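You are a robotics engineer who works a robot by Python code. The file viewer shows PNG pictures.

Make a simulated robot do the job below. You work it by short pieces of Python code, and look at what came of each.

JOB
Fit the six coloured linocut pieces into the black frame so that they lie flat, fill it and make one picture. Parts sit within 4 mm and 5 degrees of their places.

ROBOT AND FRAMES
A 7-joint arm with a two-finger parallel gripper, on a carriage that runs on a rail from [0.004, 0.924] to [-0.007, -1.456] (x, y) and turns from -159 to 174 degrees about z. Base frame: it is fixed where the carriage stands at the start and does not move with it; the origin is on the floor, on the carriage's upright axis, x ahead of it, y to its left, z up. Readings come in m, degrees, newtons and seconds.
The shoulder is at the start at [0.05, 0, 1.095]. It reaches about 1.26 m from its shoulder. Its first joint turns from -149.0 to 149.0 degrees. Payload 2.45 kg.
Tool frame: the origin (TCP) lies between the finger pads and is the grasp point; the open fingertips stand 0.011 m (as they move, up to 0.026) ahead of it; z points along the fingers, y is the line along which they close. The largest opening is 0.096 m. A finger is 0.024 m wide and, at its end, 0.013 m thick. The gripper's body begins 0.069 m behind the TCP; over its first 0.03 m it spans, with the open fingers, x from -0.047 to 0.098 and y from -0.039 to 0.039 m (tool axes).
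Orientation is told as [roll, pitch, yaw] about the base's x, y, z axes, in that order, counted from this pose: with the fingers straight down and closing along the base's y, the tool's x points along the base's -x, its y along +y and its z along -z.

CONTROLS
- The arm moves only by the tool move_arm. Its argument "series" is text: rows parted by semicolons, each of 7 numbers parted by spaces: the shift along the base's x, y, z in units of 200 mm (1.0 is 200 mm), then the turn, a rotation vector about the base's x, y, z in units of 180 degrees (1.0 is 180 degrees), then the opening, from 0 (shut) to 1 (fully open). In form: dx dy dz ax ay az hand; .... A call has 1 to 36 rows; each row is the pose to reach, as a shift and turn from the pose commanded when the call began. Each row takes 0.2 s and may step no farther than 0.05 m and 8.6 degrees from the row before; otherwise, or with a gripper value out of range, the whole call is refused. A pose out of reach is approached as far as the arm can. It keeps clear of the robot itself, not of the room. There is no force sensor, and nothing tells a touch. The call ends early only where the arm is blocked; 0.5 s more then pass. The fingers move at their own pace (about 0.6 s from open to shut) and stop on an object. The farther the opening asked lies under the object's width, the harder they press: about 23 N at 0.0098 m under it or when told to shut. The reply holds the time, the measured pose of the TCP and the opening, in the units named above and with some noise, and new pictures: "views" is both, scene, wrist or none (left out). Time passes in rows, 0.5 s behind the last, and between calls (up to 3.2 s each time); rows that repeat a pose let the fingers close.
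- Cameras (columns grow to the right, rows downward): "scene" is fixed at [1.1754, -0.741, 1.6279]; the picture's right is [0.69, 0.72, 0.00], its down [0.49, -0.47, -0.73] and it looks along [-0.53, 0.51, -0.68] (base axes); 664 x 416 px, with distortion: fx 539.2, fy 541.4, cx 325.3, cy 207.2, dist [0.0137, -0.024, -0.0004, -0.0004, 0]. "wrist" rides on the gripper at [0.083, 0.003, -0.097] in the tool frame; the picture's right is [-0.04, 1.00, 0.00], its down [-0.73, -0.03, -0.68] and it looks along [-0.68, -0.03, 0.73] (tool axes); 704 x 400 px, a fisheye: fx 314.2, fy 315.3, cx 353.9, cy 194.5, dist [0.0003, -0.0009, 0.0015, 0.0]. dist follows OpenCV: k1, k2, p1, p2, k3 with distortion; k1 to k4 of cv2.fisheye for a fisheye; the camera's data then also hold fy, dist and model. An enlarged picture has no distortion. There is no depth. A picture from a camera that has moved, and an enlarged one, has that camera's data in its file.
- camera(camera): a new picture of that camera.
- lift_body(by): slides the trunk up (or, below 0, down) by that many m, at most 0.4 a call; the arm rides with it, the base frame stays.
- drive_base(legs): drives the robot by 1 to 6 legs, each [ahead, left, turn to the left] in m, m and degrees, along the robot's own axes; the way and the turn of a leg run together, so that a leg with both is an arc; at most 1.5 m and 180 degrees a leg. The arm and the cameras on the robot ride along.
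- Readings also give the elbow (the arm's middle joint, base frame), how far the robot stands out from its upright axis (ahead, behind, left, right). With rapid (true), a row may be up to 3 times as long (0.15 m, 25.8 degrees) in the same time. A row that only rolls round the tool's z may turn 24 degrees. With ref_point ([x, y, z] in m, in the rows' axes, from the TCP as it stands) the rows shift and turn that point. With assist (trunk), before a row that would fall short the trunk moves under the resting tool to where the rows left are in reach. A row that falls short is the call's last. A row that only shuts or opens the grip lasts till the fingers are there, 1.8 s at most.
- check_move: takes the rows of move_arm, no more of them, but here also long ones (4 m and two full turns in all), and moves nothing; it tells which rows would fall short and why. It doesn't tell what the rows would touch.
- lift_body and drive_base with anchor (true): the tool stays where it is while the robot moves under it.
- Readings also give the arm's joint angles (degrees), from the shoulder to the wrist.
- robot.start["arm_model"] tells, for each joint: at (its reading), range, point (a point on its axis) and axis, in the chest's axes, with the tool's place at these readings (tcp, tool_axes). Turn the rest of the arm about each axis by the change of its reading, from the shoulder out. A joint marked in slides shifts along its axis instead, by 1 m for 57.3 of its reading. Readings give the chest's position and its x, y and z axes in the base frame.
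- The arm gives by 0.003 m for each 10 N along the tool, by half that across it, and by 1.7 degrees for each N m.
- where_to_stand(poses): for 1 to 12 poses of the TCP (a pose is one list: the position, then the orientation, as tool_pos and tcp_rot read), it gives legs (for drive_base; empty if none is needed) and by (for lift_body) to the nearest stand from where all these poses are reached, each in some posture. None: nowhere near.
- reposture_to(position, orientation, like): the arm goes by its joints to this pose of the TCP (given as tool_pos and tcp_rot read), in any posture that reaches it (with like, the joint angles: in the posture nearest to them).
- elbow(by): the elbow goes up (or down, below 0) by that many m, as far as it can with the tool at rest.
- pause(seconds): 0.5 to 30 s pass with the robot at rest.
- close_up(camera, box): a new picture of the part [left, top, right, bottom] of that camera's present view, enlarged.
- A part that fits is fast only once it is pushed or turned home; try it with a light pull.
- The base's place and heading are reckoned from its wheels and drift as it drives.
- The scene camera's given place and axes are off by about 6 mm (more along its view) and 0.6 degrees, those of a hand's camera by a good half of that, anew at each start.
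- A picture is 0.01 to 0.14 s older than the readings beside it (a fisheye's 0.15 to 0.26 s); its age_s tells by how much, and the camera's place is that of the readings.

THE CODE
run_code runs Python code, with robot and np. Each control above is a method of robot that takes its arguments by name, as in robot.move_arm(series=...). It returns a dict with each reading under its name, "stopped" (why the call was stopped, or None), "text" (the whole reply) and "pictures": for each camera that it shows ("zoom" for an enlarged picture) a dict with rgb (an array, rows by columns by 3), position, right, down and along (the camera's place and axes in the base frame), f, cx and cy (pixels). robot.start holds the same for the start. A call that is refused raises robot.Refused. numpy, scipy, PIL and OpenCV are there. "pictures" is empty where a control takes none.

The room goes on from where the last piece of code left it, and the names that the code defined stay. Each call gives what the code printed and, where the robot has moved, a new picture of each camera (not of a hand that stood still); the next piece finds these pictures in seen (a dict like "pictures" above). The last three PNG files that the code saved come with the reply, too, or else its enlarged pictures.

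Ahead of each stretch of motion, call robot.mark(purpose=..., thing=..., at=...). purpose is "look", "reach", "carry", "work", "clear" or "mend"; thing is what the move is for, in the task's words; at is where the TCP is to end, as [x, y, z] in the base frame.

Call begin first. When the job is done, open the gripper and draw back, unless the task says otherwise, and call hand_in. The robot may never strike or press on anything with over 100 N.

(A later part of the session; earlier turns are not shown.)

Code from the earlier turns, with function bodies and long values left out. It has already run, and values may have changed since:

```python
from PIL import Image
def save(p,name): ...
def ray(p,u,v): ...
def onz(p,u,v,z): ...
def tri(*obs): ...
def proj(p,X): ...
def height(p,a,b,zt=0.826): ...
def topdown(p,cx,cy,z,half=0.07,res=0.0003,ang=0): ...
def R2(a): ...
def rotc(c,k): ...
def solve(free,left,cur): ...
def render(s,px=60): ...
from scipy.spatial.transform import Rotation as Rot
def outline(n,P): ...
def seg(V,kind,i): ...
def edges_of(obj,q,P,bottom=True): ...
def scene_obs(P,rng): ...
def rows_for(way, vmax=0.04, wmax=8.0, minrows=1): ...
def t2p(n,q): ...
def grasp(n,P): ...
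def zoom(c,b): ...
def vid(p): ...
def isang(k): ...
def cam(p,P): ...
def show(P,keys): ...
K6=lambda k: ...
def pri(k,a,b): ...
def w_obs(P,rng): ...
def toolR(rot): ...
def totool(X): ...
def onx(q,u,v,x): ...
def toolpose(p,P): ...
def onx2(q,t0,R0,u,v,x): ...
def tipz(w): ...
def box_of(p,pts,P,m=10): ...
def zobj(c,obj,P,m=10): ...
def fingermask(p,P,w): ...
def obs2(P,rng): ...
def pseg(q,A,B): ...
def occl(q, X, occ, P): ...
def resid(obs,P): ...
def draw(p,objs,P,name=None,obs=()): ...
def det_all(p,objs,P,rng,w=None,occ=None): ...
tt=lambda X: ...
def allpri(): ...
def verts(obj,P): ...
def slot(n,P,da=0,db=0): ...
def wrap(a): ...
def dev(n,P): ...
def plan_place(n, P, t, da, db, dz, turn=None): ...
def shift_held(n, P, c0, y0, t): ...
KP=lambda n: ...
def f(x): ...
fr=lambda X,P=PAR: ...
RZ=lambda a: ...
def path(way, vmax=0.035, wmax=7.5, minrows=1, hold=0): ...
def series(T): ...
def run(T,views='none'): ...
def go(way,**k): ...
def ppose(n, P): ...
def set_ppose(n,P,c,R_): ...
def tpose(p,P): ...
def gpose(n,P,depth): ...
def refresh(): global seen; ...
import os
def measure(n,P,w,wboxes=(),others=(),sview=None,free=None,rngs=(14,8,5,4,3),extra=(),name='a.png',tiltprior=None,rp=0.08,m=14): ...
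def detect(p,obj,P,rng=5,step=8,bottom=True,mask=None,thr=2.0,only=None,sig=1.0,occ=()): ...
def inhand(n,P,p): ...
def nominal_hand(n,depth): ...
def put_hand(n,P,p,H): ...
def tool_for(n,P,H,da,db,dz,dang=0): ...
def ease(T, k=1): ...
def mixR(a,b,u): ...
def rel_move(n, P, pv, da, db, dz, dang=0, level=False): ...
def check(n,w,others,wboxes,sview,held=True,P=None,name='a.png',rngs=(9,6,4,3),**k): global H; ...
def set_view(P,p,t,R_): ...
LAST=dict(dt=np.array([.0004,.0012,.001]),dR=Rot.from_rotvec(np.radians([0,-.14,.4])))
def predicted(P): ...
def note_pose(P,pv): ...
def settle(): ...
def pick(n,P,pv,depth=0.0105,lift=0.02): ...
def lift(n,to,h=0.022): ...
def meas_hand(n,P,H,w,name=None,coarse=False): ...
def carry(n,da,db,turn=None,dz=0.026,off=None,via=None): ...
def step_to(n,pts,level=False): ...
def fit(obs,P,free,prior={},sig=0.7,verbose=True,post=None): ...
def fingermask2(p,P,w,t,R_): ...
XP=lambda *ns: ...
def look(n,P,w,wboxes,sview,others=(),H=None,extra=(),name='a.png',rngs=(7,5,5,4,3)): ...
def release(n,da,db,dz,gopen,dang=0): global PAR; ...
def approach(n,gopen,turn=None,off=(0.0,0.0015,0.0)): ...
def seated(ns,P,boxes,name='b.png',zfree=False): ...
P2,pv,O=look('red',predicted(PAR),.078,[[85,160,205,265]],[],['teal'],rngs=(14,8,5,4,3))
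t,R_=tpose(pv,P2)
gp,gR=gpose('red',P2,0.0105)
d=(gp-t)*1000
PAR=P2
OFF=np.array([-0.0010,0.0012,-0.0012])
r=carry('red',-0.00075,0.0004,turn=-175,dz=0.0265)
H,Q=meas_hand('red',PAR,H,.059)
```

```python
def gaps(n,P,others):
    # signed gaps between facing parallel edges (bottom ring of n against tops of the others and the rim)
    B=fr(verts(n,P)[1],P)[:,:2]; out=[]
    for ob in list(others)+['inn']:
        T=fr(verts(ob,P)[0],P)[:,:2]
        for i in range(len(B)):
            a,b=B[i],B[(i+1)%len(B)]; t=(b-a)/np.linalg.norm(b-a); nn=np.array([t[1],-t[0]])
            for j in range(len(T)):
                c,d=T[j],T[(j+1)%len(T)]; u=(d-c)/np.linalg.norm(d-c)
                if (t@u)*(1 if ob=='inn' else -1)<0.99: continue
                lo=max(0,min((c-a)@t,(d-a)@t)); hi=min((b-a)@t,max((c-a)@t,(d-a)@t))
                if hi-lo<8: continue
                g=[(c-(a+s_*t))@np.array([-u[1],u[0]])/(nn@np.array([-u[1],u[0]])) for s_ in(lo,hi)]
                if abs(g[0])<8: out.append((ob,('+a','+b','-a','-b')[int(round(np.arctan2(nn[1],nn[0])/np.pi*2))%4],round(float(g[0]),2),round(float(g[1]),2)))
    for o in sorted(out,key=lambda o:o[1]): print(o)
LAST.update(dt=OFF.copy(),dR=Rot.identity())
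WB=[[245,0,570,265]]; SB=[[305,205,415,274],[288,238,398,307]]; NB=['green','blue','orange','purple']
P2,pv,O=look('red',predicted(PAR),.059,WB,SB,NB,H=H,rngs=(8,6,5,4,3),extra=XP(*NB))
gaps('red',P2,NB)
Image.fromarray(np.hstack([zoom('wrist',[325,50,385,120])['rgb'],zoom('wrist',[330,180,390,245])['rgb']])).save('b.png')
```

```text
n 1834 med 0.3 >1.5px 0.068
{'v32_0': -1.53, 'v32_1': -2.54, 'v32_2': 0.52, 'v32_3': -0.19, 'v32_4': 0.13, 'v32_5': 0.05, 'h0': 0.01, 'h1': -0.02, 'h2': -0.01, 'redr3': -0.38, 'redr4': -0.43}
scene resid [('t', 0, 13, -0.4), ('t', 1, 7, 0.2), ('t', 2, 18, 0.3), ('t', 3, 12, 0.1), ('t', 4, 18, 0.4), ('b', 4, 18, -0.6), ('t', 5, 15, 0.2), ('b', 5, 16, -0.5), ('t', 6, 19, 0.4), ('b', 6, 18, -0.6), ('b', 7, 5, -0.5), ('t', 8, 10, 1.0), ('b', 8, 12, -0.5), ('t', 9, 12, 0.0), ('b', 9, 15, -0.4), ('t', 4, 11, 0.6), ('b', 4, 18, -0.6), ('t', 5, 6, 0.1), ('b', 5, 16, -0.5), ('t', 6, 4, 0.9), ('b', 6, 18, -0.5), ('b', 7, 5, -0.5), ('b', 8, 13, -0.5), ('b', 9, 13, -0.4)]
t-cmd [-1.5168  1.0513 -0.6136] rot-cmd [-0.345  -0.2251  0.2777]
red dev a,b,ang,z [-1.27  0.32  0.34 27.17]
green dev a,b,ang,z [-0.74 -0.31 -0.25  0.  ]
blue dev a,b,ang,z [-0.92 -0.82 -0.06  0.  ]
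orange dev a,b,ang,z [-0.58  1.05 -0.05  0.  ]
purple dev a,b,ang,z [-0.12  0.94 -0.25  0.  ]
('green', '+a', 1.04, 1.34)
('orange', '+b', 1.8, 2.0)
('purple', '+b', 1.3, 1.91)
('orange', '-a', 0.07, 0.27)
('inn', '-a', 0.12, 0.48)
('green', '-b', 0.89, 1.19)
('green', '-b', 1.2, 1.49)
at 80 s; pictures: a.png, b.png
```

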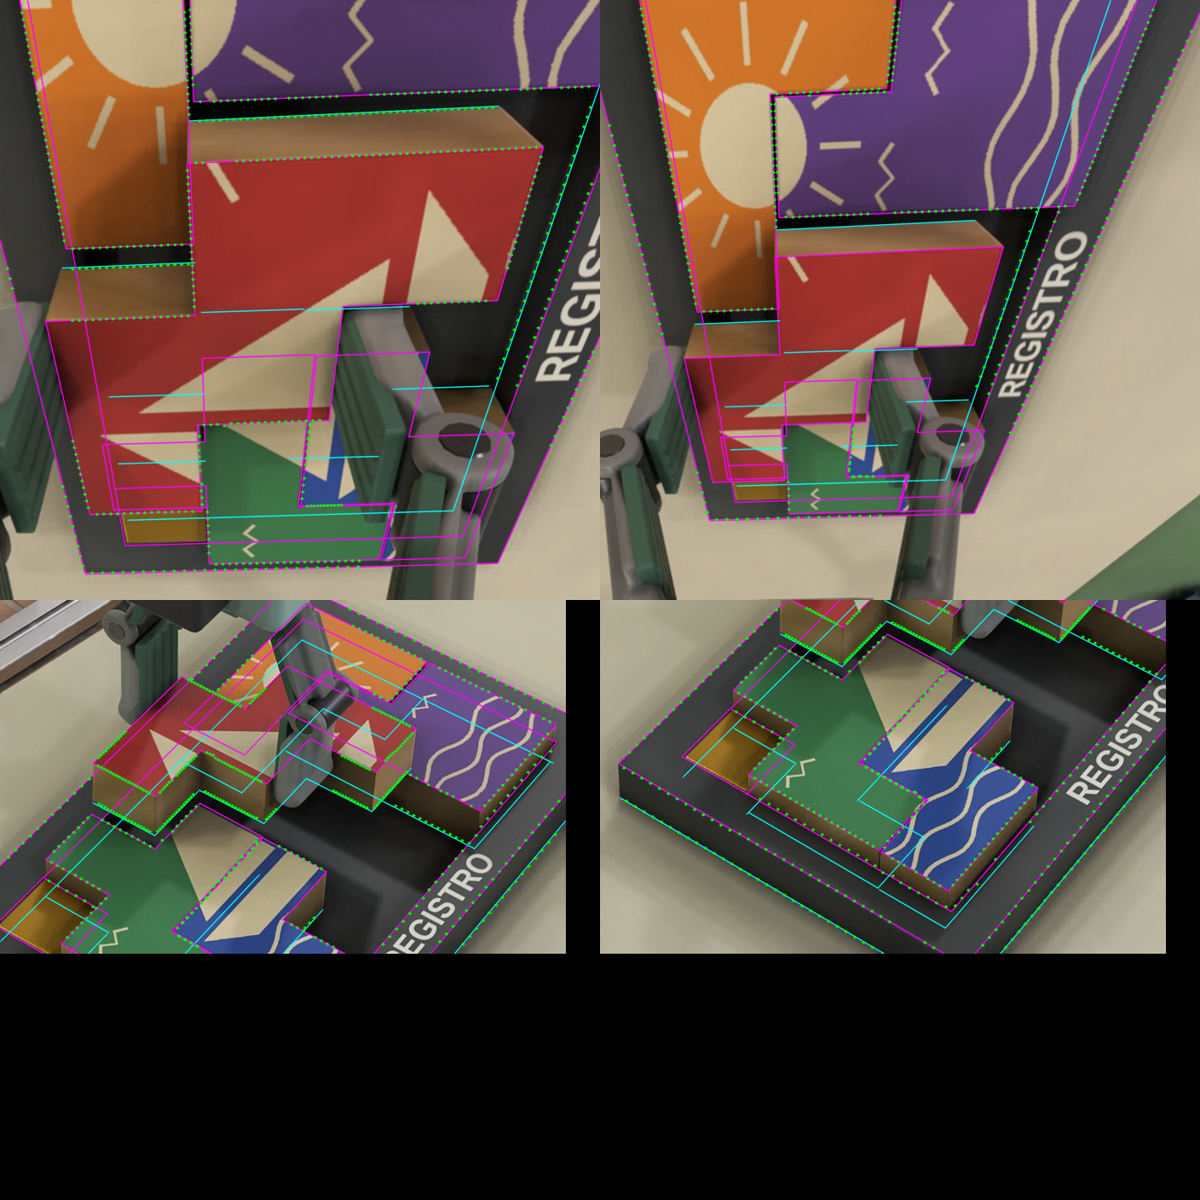

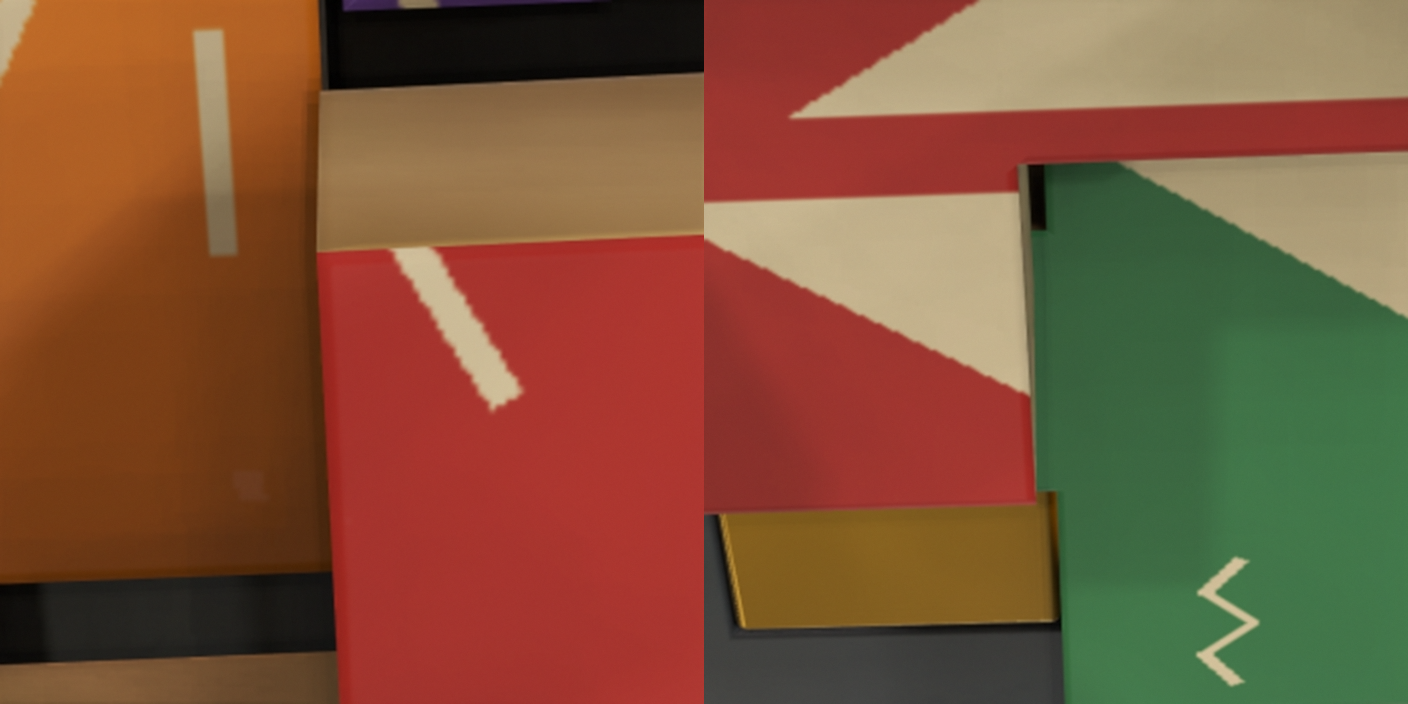

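```python
PAR=P2; note_pose(PAR,pv); H=inhand('red',PAR,pv)
def step_to(n,pts,level=False,dang=0):
    T=[]
    for da,db,dz in pts:
        p,R_=rel_move(n,PAR,pv,da/1e3,db/1e3,dz/1e3,level=level,dang=dang); T.append((p,R_,0.0))
    r=run(T); settle(); return r
step_to('red',[(-0.7,0.5,24.5),(-0.7,0.5,23.2)],dang=0.15)
P2,pv,O=look('red',predicted(PAR),.059,WB,SB,NB,H=H,rngs=(6,5,5,4,3),extra=XP(*NB),name='c.png'); os.remove('c.png')
gaps('red',P2,NB)
Image.fromarray(np.hstack([zoom('wrist',[325,50,385,120])['rgb'],zoom('wrist',[330,180,390,245])['rgb']])).save('b.png')
```

```text
t 80.2 cmd [ 0.6579 -0.1789  0.8764] [  0.05   0.24 -79.83] | read [0.657, -0.1776, 0.8786] [0.1, 0.2, -80.0] w 0.0593 stop None rows 2 j [16.4, 89.9, 5.0, 5.0, 0.1, -90.0, 63.6]
t 80.7 [0.657, -0.1775, 0.8784] [0.1, 0.2, -80.0] 0.0593
n 1875 med 0.303 >1.5px 0.062
{'v33_0': -0.3, 'v33_1': -2.56, 'v33_2': -0.05, 'v33_3': -0.17, 'v33_4': 0.16, 'v33_5': 0.04, 'h0': 0.02, 'h1': 0.03, 'h2': -0.04, 'redr3': -0.36, 'redr4': -0.42}
scene resid [('t', 0, 13, -0.4), ('t', 1, 7, 0.2), ('t', 2, 18, 0.3), ('t', 3, 12, 0.2), ('t', 4, 18, 0.3), ('b', 4, 18, -0.7), ('t', 5, 15, 0.1), ('b', 5, 16, 0.2), ('t', 6, 19, 0.4), ('b', 6, 18, -0.6), ('b', 7, 5, -0.4), ('t', 8, 10, 0.9), ('b', 8, 12, -0.4), ('t', 9, 12, 0.0), ('b', 9, 15, -0.3), ('t', 4, 16, 0.4), ('b', 4, 18, -0.7), ('t', 5, 10, 0.1), ('b', 5, 16, 0.1), ('t', 6, 9, 0.7), ('b', 6, 18, -0.6), ('b', 7, 5, -0.5), ('t', 8, 2, 0.8), ('b', 8, 13, -0.4), ('b', 9, 15, -0.4)]
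t-cmd [-1.2486  1.4572 -1.3781] rot-cmd [-0.3207 -0.2218 -0.0125]
red dev a,b,ang,z [-0.31  0.79 -0.14 22.4 ]
green dev a,b,ang,z [-0.69 -0.32 -0.27  0.  ]
blue dev a,b,ang,z [-0.91 -0.83 -0.11  0.  ]
orange dev a,b,ang,z [-0.56  1.   -0.09  0.  ]
purple dev a,b,ang,z [-0.12  0.91 -0.2   0.  ]
('green', '+a', 0.56, 0.63)
('orange', '+b', 1.18, 1.15)
('purple', '+b', 1.22, 1.28)
('orange', '-a', 1.36, 1.33)
('inn', '-a', 1.16, 1.01)
('green', '-b', 1.68, 1.75)
('green', '-b', 1.75, 1.82)
at 81 s; pictures: scene, wrist, b.png
```

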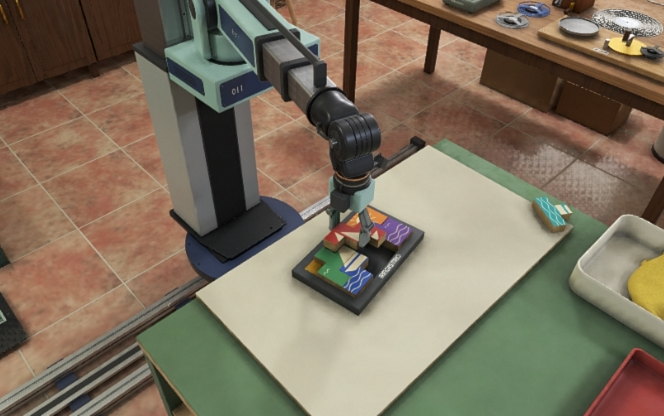

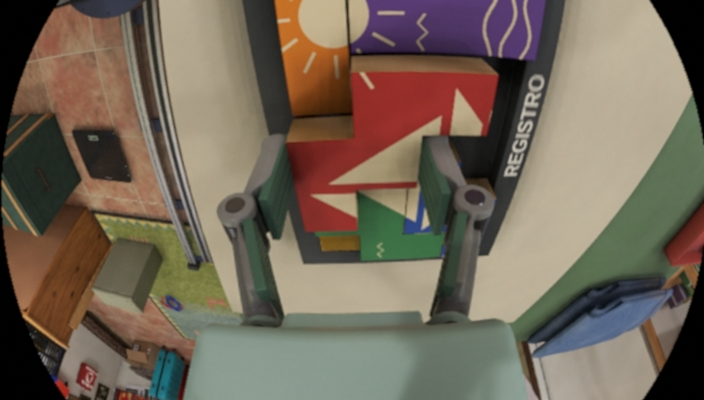

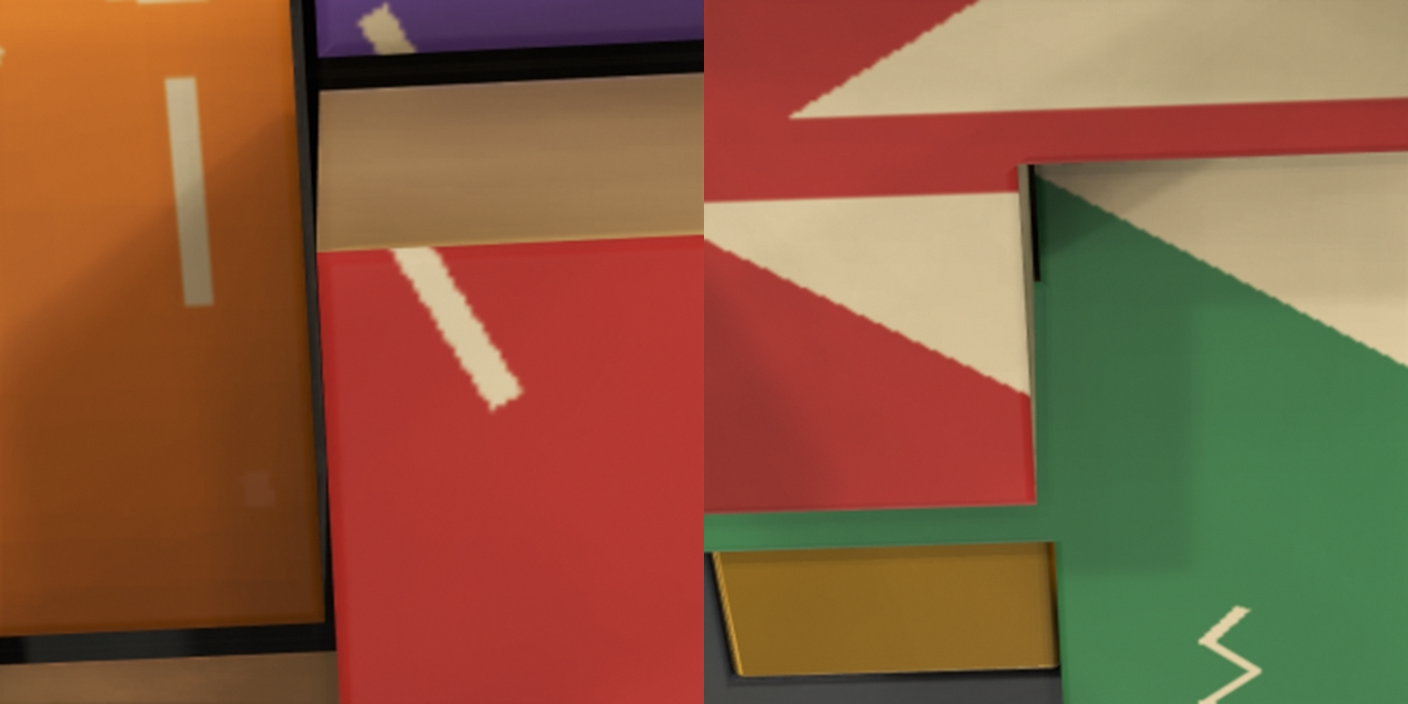

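```python
PAR=P2; note_pose(PAR,pv); H=inhand('red',PAR,pv)
step_to('red',[(-0.6,0.6,21.8),(-0.6,0.6,19.5),(-0.6,0.6,17)],dang=-0.1)
H,Q=meas_hand('red',PAR,H,.059)
P2,pv,O=look('red',predicted(PAR),.059,WB,SB,NB,H=H,rngs=(6,5,5,4,3),extra=XP(*NB))
gaps('red',P2,NB)
```

```text
t 81.7 cmd [ 0.6576 -0.1791  0.871 ] [  0.05   0.24 -79.79] | read [0.6578, -0.1783, 0.8725] [0.1, 0.2, -80.0] w 0.0593 stop None rows 3 j [16.4, 89.4, 5.0, 5.0, 0.1, -89.5, 63.7]
t 82.2 [0.6578, -0.1783, 0.8721] [0.1, 0.2, -80.0] 0.0593
in hand: off [ 0.76 -0.08 10.54] rot [ 0.17 -0.36  0.18] n 286 rms 0.46
n 1698 med 0.27 >1.5px 0.074
{'v34_0': -1.63, 'v34_1': -2.91, 'v34_2': 0.13, 'v34_3': -0.2, 'v34_4': 0.19, 'v34_5': 0.08, 'h0': 0.01, 'h1': -0.02, 'h2': -0.04, 'redr3': -0.36, 'redr4': -0.44}
scene resid [('t', 0, 13, -0.2), ('t', 1, 7, -0.3), ('t', 2, 18, 0.5), ('t', 3, 12, 0.4), ('t', 4, 18, 0.1), ('t', 5, 15, -0.0), ('t', 6, 18, -0.0), ('b', 7, 5, -0.5), ('t', 8, 10, 0.7), ('b', 8, 11, -0.5), ('t', 9, 12, -0.1), ('b', 9, 15, -0.4), ('t', 4, 18, 0.1), ('t', 5, 14, -0.2), ('t', 6, 15, 0.3), ('b', 7, 5, -0.5), ('t', 8, 9, 0.7), ('b', 8, 12, -0.5), ('t', 9, 2, -1.2), ('b', 9, 15, -0.4)]
t-cmd [-0.8792  1.6086 -1.582 ] rot-cmd [-0.2918 -0.2004 -0.0558]
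red dev a,b,ang,z [-0.24  0.7  -0.14 16.81]
green dev a,b,ang,z [-0.76 -0.32 -0.23  0.  ]
blue dev a,b,ang,z [-0.92 -0.82 -0.11  0.  ]
orange dev a,b,ang,z [-0.58  1.07 -0.11  0.  ]
purple dev a,b,ang,z [-0.12  0.87 -0.29  0.  ]
('green', '+a', 0.4, 0.44)
('orange', '+b', 1.34, 1.33)
('purple', '+b', 1.26, 1.42)
('orange', '-a', 1.46, 1.45)
('inn', '-a', 1.24, 1.09)
('green', '-b', 1.62, 1.67)
('green', '-b', 1.67, 1.72)
at 82 s; pictures: scene, wrist, a.png
```

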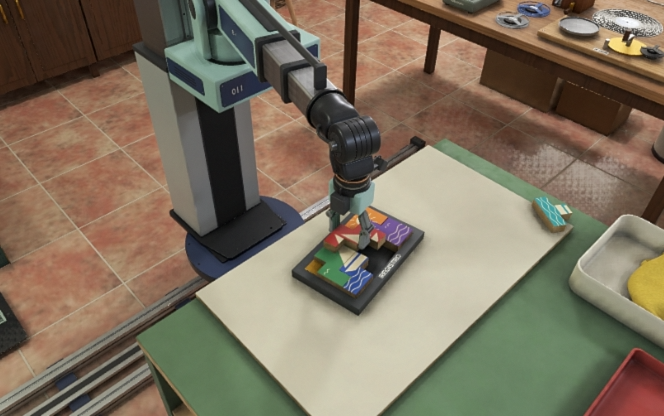

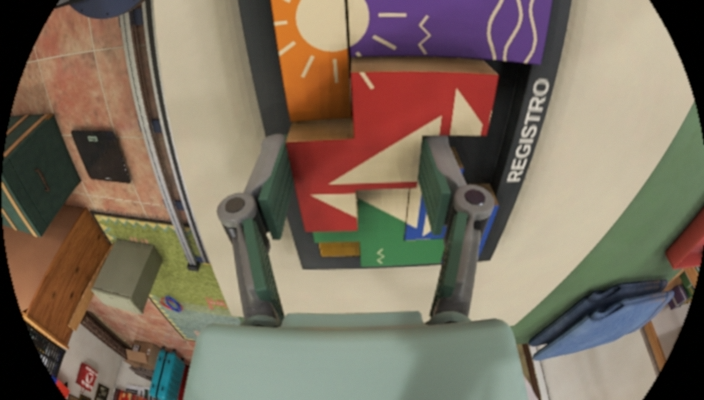

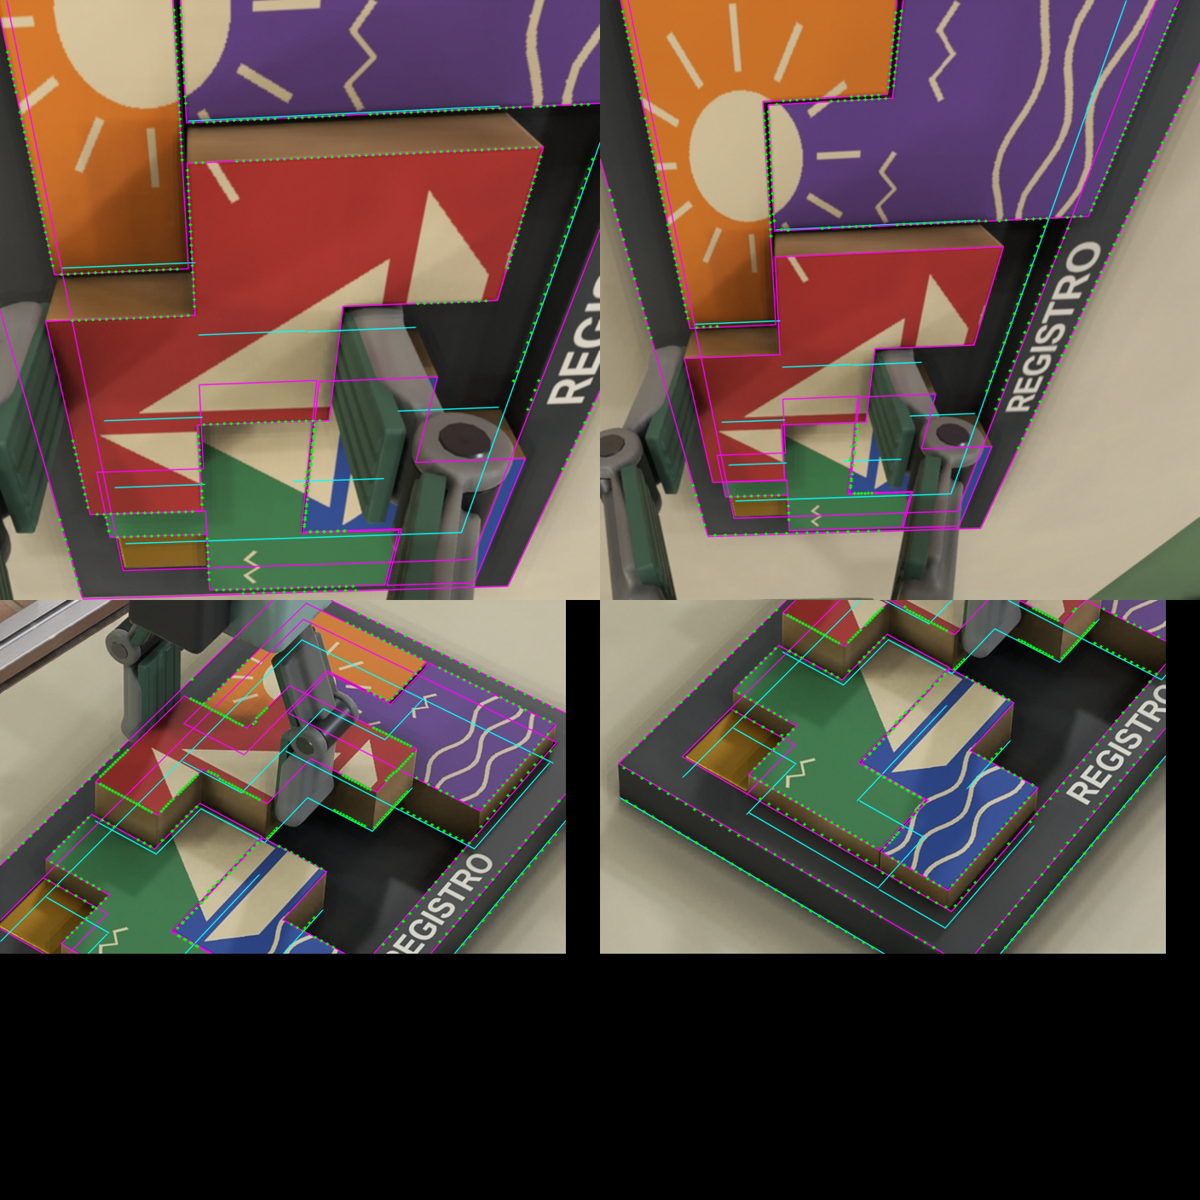

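```python
PAR=P2; note_pose(PAR,pv); H=inhand('red',PAR,pv)
step_to('red',[(-0.3,0.7,13),(-0.3,0.8,9),(-0.6,1.1,4),(-0.95,1.4,1.7)],dang=-0.14)
P2,pv,O=look('red',predicted(PAR),.059,WB,SB,NB,H=H,rngs=(6,5,5,4,3),extra=XP(*NB))
gaps('red',P2,NB)
```

```text
t 83.4 cmd [ 0.6568 -0.1785  0.8558] [  0.05   0.24 -79.8 ] | read [0.6575, -0.1768, 0.8562] [0.1, 0.2, -80.0] w 0.0593 stop None rows 4 j [16.3, 88.0, 5.0, 5.0, 0.1, -88.1, 63.7]
t 83.9 [0.6574, -0.1768, 0.8561] [0.1, 0.2, -80.0] 0.0593
n 1630 med 0.362 >1.5px 0.068
{'v35_0': -1.66, 'v35_1': -3.03, 'v35_2': 0.12, 'v35_3': -0.11, 'v35_4': 0.15, 'v35_5': 0.05, 'h0': -0.24, 'h1': -0.01, 'h2': 0.15, 'redr3': -0.38, 'redr4': -0.47}
scene resid [('t', 0, 13, -0.6), ('t', 1, 7, 0.8), ('t', 2, 18, 0.3), ('t', 3, 11, 0.4), ('t', 4, 18, 0.6), ('t', 5, 12, 0.0), ('t', 6, 18, -0.0), ('t', 8, 10, 1.0), ('b', 8, 12, -0.5), ('t', 9, 12, -0.0), ('b', 9, 15, -0.4), ('t', 3, 11, 0.4), ('t', 4, 18, 0.7), ('t', 5, 12, 0.0), ('t', 6, 18, -0.0), ('t', 8, 10, 1.1), ('b', 8, 12, -0.5), ('t', 9, 12, -0.2), ('b', 9, 15, -0.4)]
t-cmd [-0.6756  1.611  -1.9197] rot-cmd [-0.3115 -0.2277 -0.0056]
red dev a,b,ang,z [-0.76  1.61 -0.09  1.52]
green dev a,b,ang,z [-0.84 -0.3  -0.07  0.  ]
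blue dev a,b,ang,z [-1.34 -0.93  0.62  0.  ]
orange dev a,b,ang,z [-0.57  1.04 -0.1   0.  ]
purple dev a,b,ang,z [-0.15  0.78 -0.21  0.  ]
('green', '+a', 0.73, 0.72)
('orange', '+b', 0.42, 0.43)
('purple', '+b', 0.24, 0.37)
('orange', '-a', 0.9, 0.9)
('inn', '-a', 0.72, 0.62)
('green', '-b', 2.59, 2.58)
('green', '-b', 2.58, 2.57)
at 84 s; pictures: scene, wrist, a.png
```

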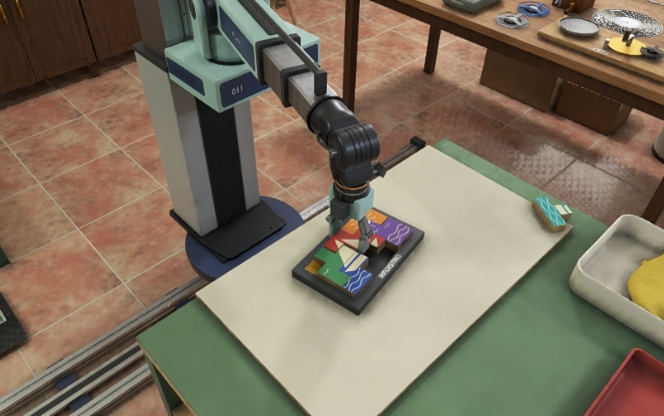

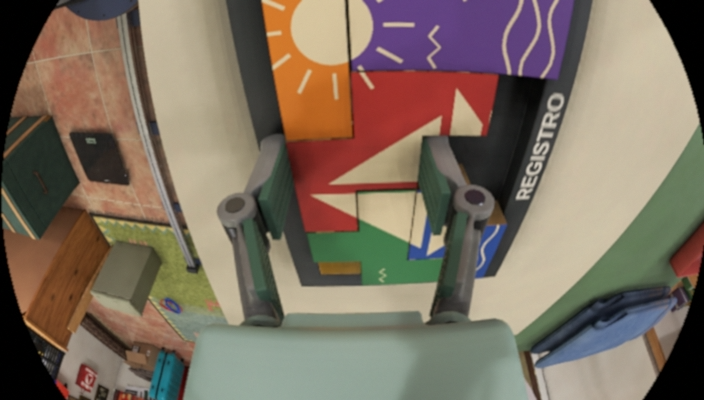

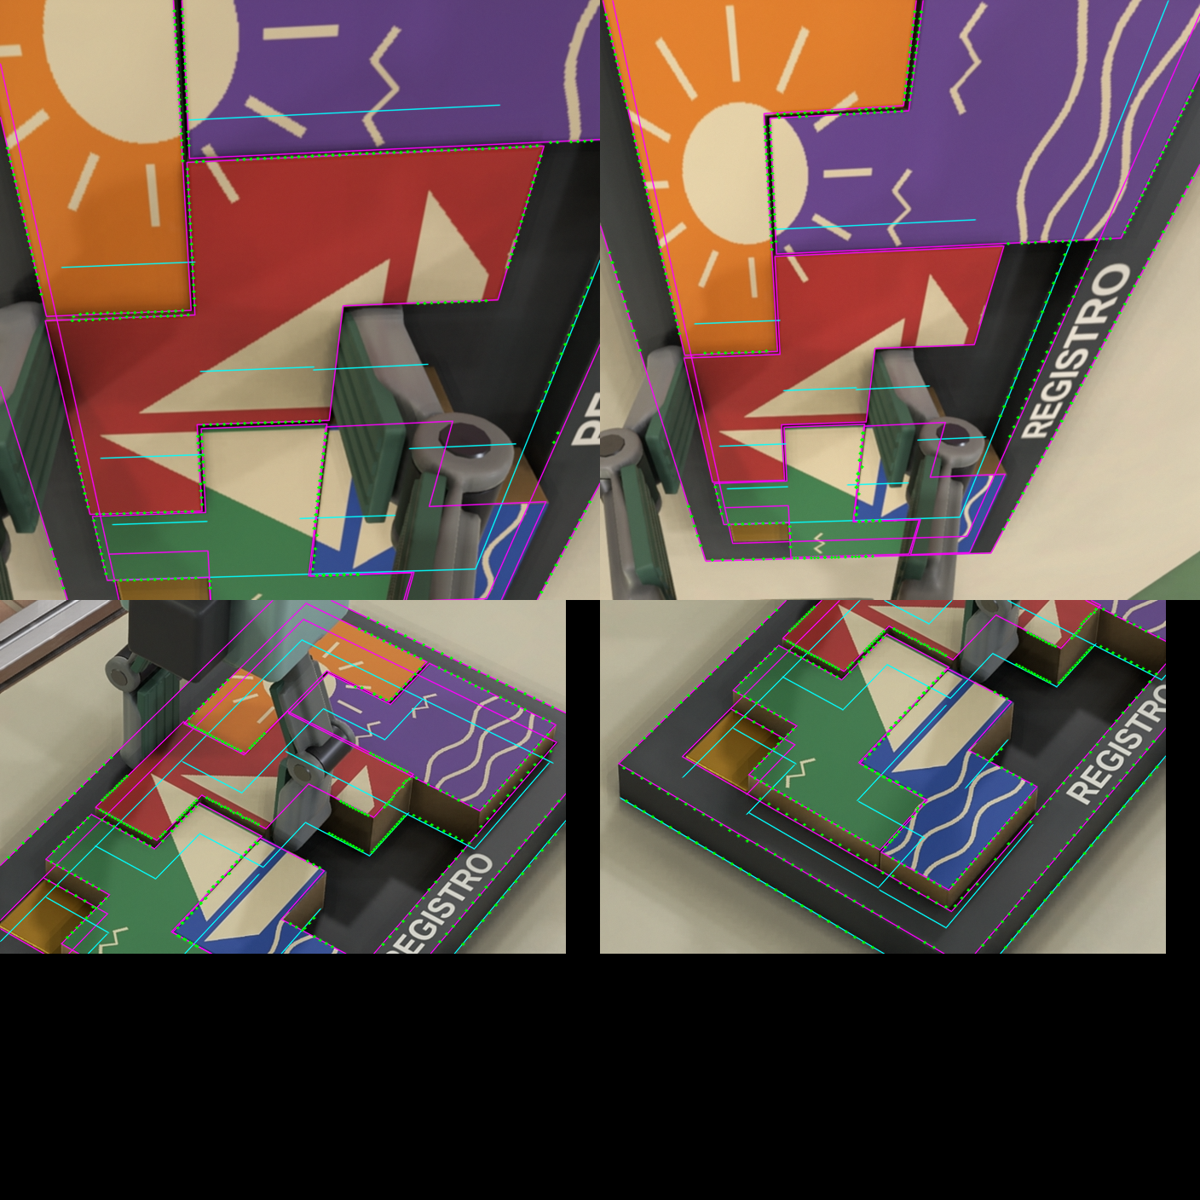

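```python
PAR=P2; note_pose(PAR,pv)
release('red',-0.85,1.55,1.1,0.070,dang=-0.09)
approach('teal',0.078,turn=48,off=(-0.001,0.0025,-0.0015))
P3,O3=seated(['green','blue','orange','purple','red'],PAR,[[288,238,398,307],[325,195,435,264],[315,222,425,291]]); PAR=P3
LAST.update(dt=np.array([-.001,.0025,-.0015]),dR=Rot.identity())
```

```text
t 84.3 cmd [ 0.6567 -0.1786  0.8554] [  0.05   0.24 -79.8 ] | read [0.6574, -0.1768, 0.8561] [0.1, 0.2, -80.0] w 0.0593 stop None rows 2 j [16.3, 88.0, 5.0, 5.0, 0.1, -88.1, 63.7]
t 85.9 cmd [ 0.6567 -0.1786  0.8934] [  0.05   0.24 -79.8 ] | read [0.6567, -0.1764, 0.8924] [0.1, 0.2, -80.0] w 0.0697 stop None rows 4 j [16.3, 91.3, 4.9, 4.9, 0.1, -91.4, 63.7]
turn 48.25101948285183 every row is in reach
t 89.0 cmd [0.8961 0.2193 0.8722] [  0.     0.   -31.54] | read [0.8967, 0.2229, 0.872] [-0.1, 0.0, -31.5] w 0.0778 stop None rows 13 j [-14.7, 89.6, 11.9, 11.9, -0.1, -89.6, 46.2]
t 89.5 [0.8967, 0.2227, 0.8719] [-0.1, 0.0, -31.4] 0.0778
{'fx': 686.67, 'fy': -173.53, 'fa': 10.48}
green [-0.91 -0.24 -0.08  0.  ]
blue [-1.06 -0.72  0.05  0.  ]
orange [-0.59  1.23 -0.14  0.  ]
purple [-0.06  0.79  0.07  0.  ]
red [-0.82  1.4  -0.09  0.  ]
at 90 s; pictures: scene, wrist, b.png
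```

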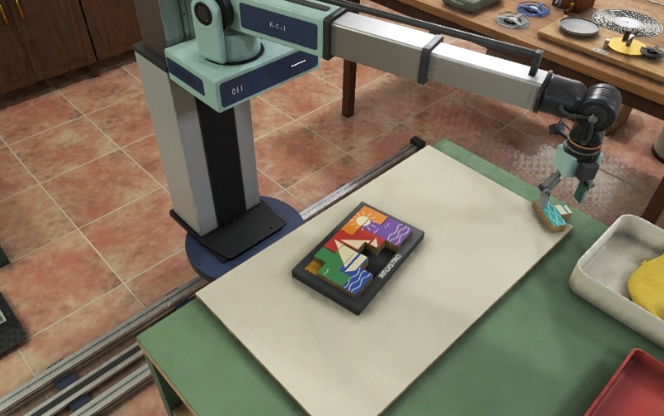

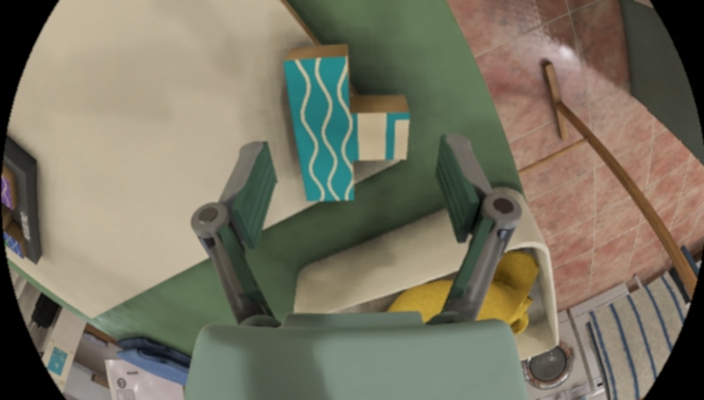

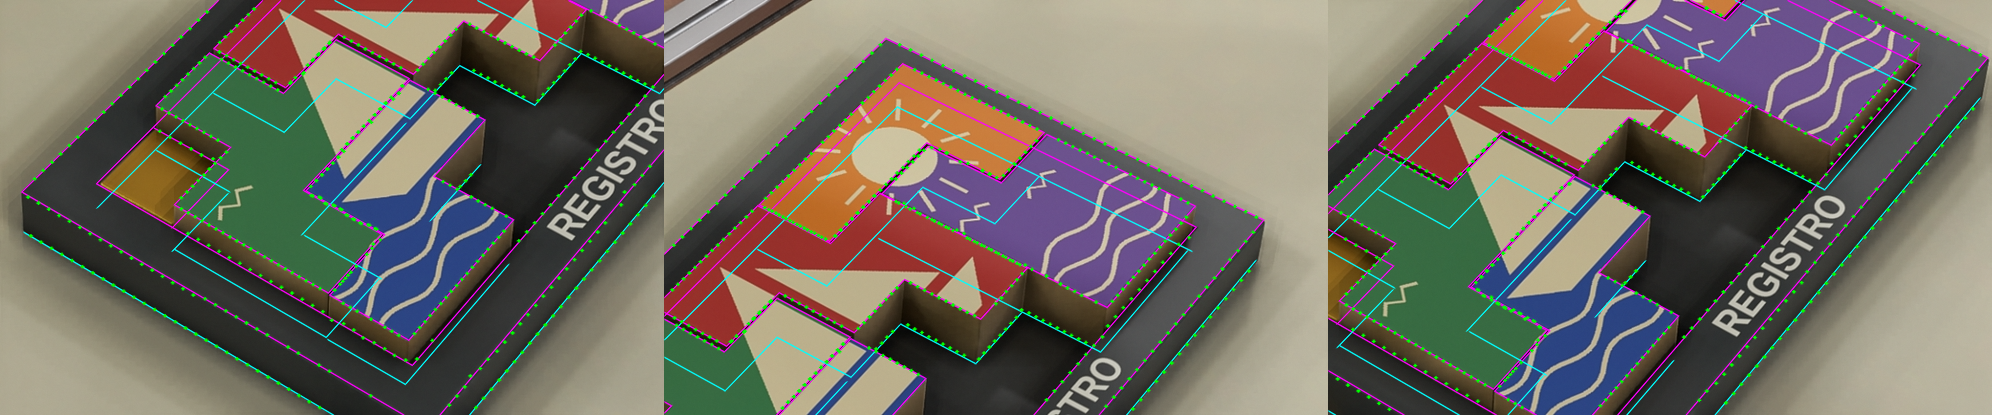

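```python
P2,pv,O=look('teal',predicted(PAR),.078,[],[],[],rngs=(14,8,5,4,3))
t,R_=tpose(pv,P2); gp,gR=gpose('teal',P2,0.0072); d=(gp-t)*1000; print('to go',d,np.degrees((gR*R_.inv()).as_rotvec()))
```

```text
n 217 med 0.226 >1.5px 0.005
{'v36_0': 0.76, 'v36_1': -1.43, 'v36_2': -2.0, 'v36_3': 0.05, 'v36_4': -0.0, 'v36_5': -0.01, 'tealr3': 0.0, 'tealr4': 0.0}
scene resid []
t-cmd [-1.976   5.0928 -2.025 ] rot-cmd [-0.0229 -0.1062  0.2282]
to go [  0.976   -2.5928 -22.175 ] [ 0.0229  0.1062 -0.2282]
at 90 s; pictures: a.png
```

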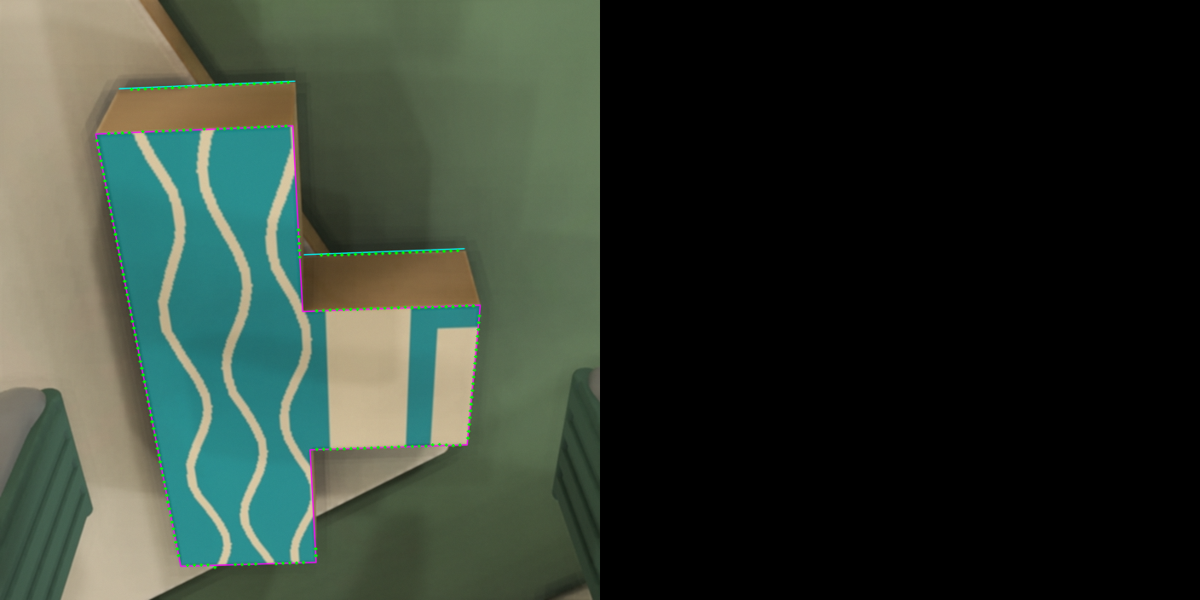

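```python
PAR=P2; note_pose(PAR,pv)
c1,R1,r=pick('teal',PAR,pv,depth=0.0072); refresh()
H,Q=meas_hand('teal',PAR,nominal_hand('teal',0.0072),.059,'a.png',coarse=True)
N=nominal_hand('teal',0); dd=(H[0]-N[0])[2]
assert 0.057<r['gripper_width']<0.061 and dd>0.0058
lift('teal',tool_for('teal',PAR,H,0,0,0.008)[0],h=0.018)
H,Q=meas_hand('teal',PAR,H,.059,'b.png',coarse=True)
```

```text
t 91.6 cmd [0.8971 0.2167 0.85  ] [  0.     0.   -31.77] | read [0.8966, 0.218, 0.851] [-0.1, 0.0, -31.9] w 0.0591 stop None rows 7 j [-14.5, 88.2, 11.9, 11.9, -0.1, -88.2, 46.4]
in hand: off [-0.26 -0.19  5.78] rot [ 0.27 -0.22  0.12] n 242 rms 0.46
Traceback (most recent call last):
  File "code68", line 5, in <module>
    assert 0.057<r['gripper_width']<0.061 and dd>0.0058
           ^^^^^^^^^^^^^^^^^^^^^^^^^^^^^^^^^^^^^^^^^^^^
AssertionError
at 92 s; pictures: scene, wrist, a.png
```

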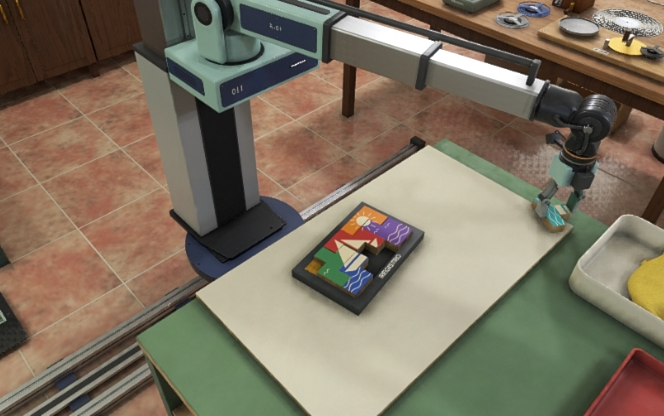

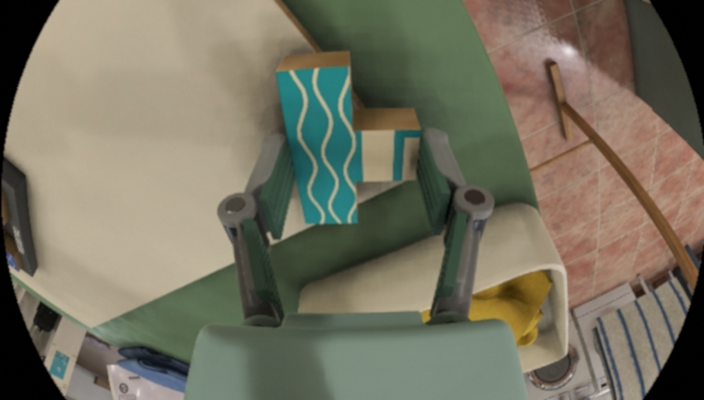

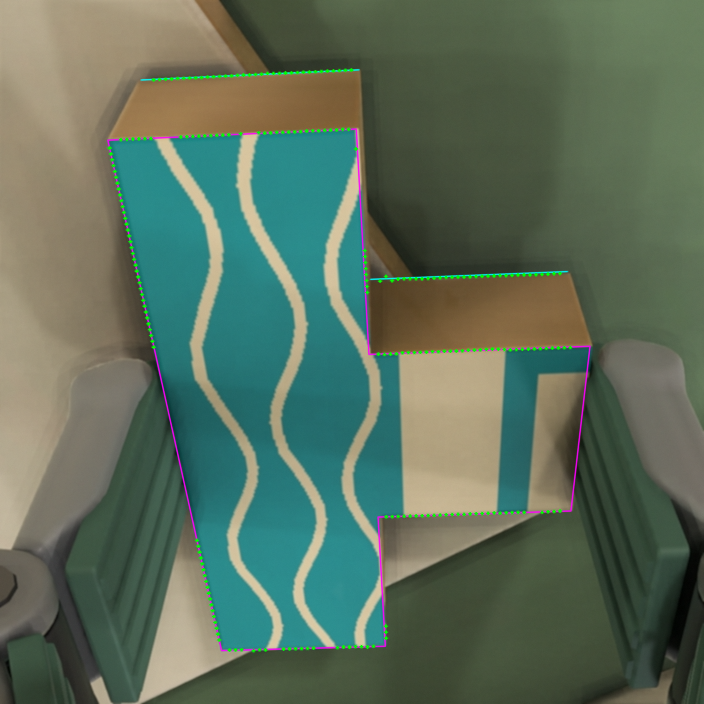

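```python
lift('teal',tool_for('teal',PAR,H,0,0,0.007)[0],h=0.012)
H,Q=meas_hand('teal',PAR,H,.059,coarse=True)
settle()
H,Q=meas_hand('teal',PAR,H,.059,'b.png')
```

```text
t 92.7 cmd [0.8971 0.2167 0.862 ] [  0.     0.   -31.77] | read [0.8969, 0.2182, 0.8615] [-0.1, 0.0, -31.9] w 0.0591 stop None rows 3 j [-14.5, 88.9, 11.9, 11.9, -0.1, -89.0, 46.4]
in hand: off [-0.31 -0.12  5.93] rot [ 0.19 -0.19  0.11] n 249 rms 0.47
t 93.2 [0.897, 0.2182, 0.8618] [-0.1, 0.0, -31.9] 0.0591
in hand: off [-0.33 -0.12  5.96] rot [ 0.19 -0.18  0.11] n 246 rms 0.48
at 93 s; pictures: scene, wrist, b.png
```

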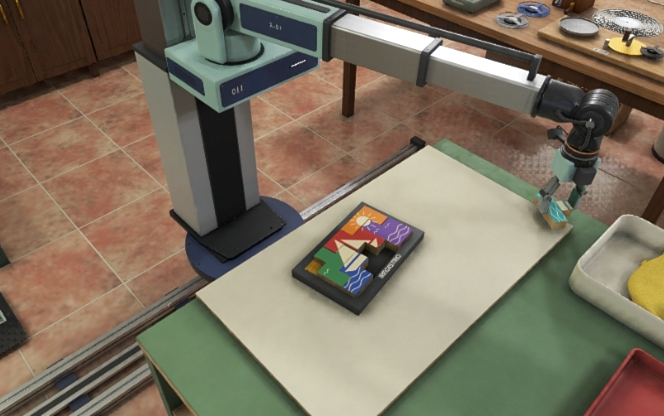

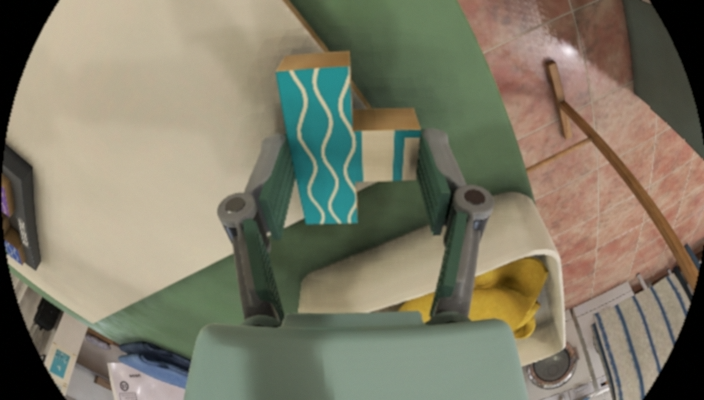

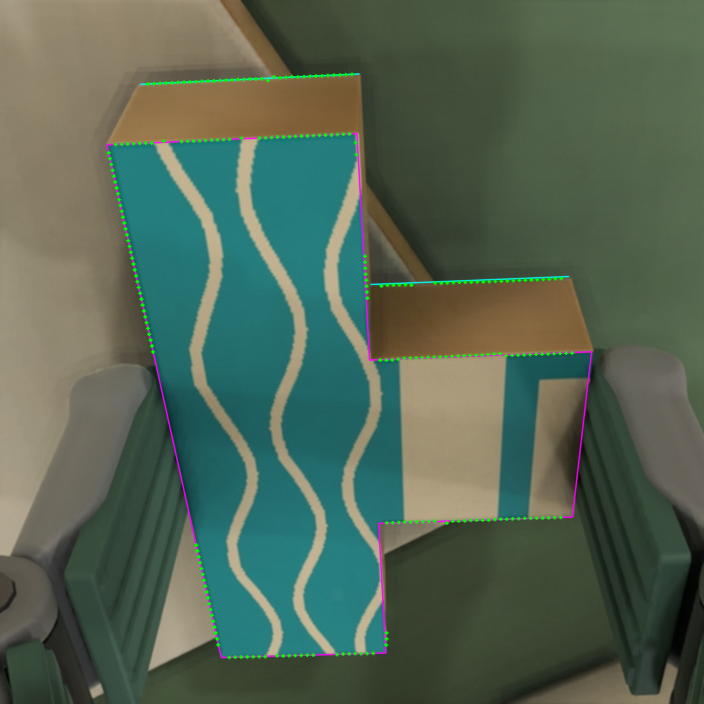

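```python
OFF=np.array([-0.0010,0.0014,-0.0012])
r=carry('teal',-0.0002,0.0001,turn=132,dz=0.0265)
H,Q=meas_hand('teal',PAR,H,.059)
```

```text
turn 132.14074836760204 rows 20
t 97.7 cmd [ 0.7167 -0.169   0.8848] [ -0.19   0.18 100.37] | read [0.7172, -0.1681, 0.8856] [-0.3, 0.5, 100.2] w 0.0591 stop None rows 20 j [14.0, 90.6, 6.5, 6.5, -0.3, -90.2, -114.3]
t 98.2 [0.7173, -0.1678, 0.8854] [-0.3, 0.4, 100.2] 0.0591
in hand: off [-0.31 -0.16  5.95] rot [ 0.25 -0.21  0.11] n 246 rms 0.43
at 98 s; pictures: scene, wrist, 354_zoom.png
```

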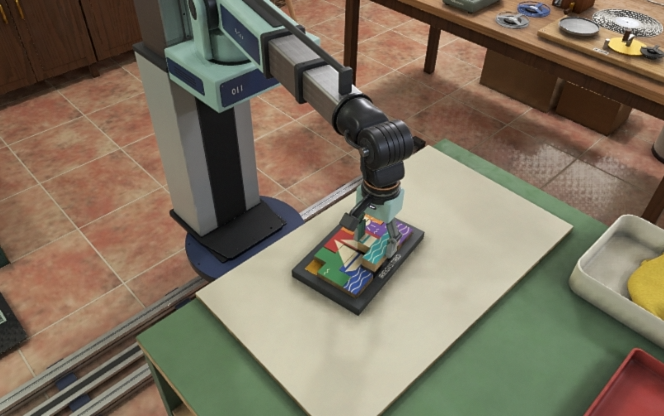

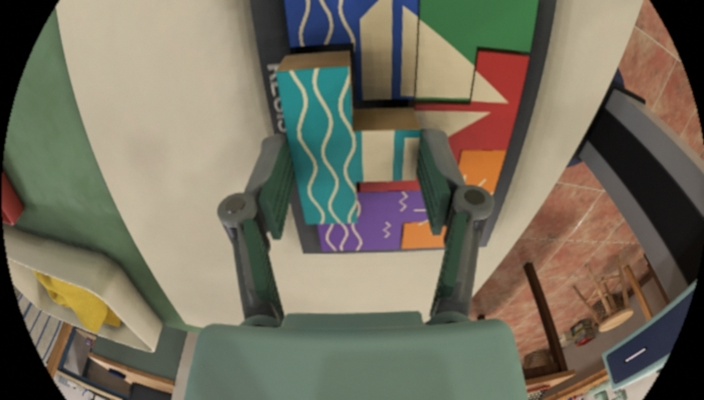

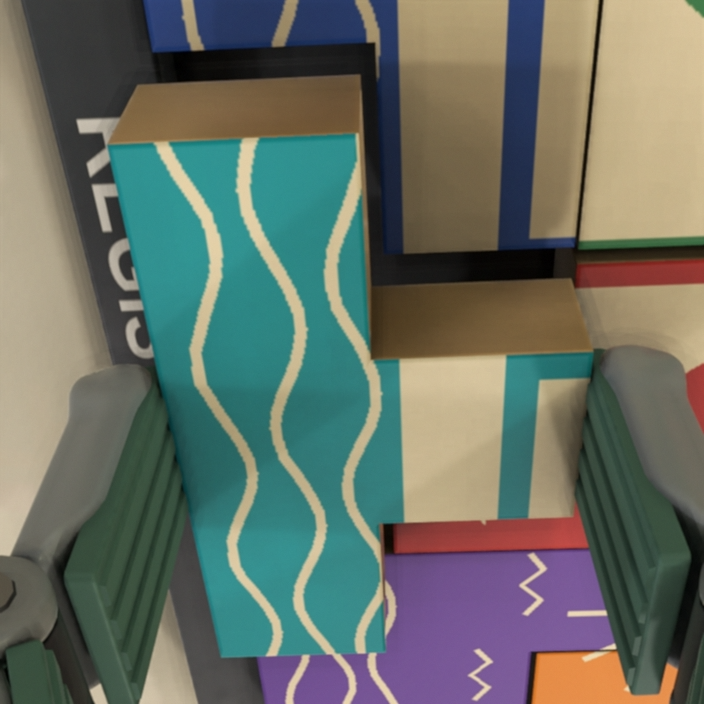

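```python
LAST.update(dt=OFF.copy(),dR=Rot.identity())
WB=[[240,0,570,262]]; SB=[[320,218,430,287],[288,238,398,307]]; NB=['green','blue','orange','purple','red']
P2,pv,O=look('teal',predicted(PAR),.059,WB,SB,NB,H=H,rngs=(10,6,5,4,3),extra=XP('blue','purple','red'))
gaps('teal',P2,NB)
```

```text
n 1790 med 0.357 >1.5px 0.122
{'v40_0': 0.51, 'v40_1': -0.33, 'v40_2': 2.11, 'v40_3': 0.06, 'v40_4': -0.01, 'v40_5': -0.14, 'h0': -0.12, 'h1': 0.1, 'h2': 0.26, 'tealr3': -0.06, 'tealr4': 0.05}
scene resid [('t', 0, 17, -0.4), ('b', 0, 26, -0.3), ('t', 3, 19, -0.4), ('t', 5, 16, 0.2), ('b', 5, 13, -0.5), ('t', 6, 6, 0.2), ('t', 7, 14, -0.3), ('b', 7, 19, -0.7), ('t', 0, 17, -0.4), ('b', 0, 26, -0.3), ('t', 5, 16, 0.5), ('b', 5, 13, -0.4), ('t', 6, 6, 0.3), ('t', 7, 14, 0.1), ('b', 7, 19, -0.6)]
t-cmd [-0.7374  2.3333 -0.8434] rot-cmd [-0.0771 -0.0064  0.1154]
teal dev a,b,ang,z [ 0.16  0.86  0.12 27.11]
green dev a,b,ang,z [-0.91 -0.24 -0.08  0.  ]
blue dev a,b,ang,z [-1.31 -0.77  0.7   0.  ]
orange dev a,b,ang,z [-0.59  1.23 -0.14  0.  ]
purple dev a,b,ang,z [-0.07  0.76  0.    0.  ]
red dev a,b,ang,z [-0.94  1.45  0.01  0.  ]
('inn', '+a', 1.09, 1.27)
('purple', '+b', 0.72, 0.78)
('red', '+b', 1.49, 1.54)
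('blue', '-a', 2.87, 2.59)
('red', '-a', 1.84, 1.89)
('red', '-a', 1.89, 1.95)
('blue', '-b', 2.71, 2.44)
('blue', '-b', 2.41, 2.13)
at 98 s; pictures: a.png
```

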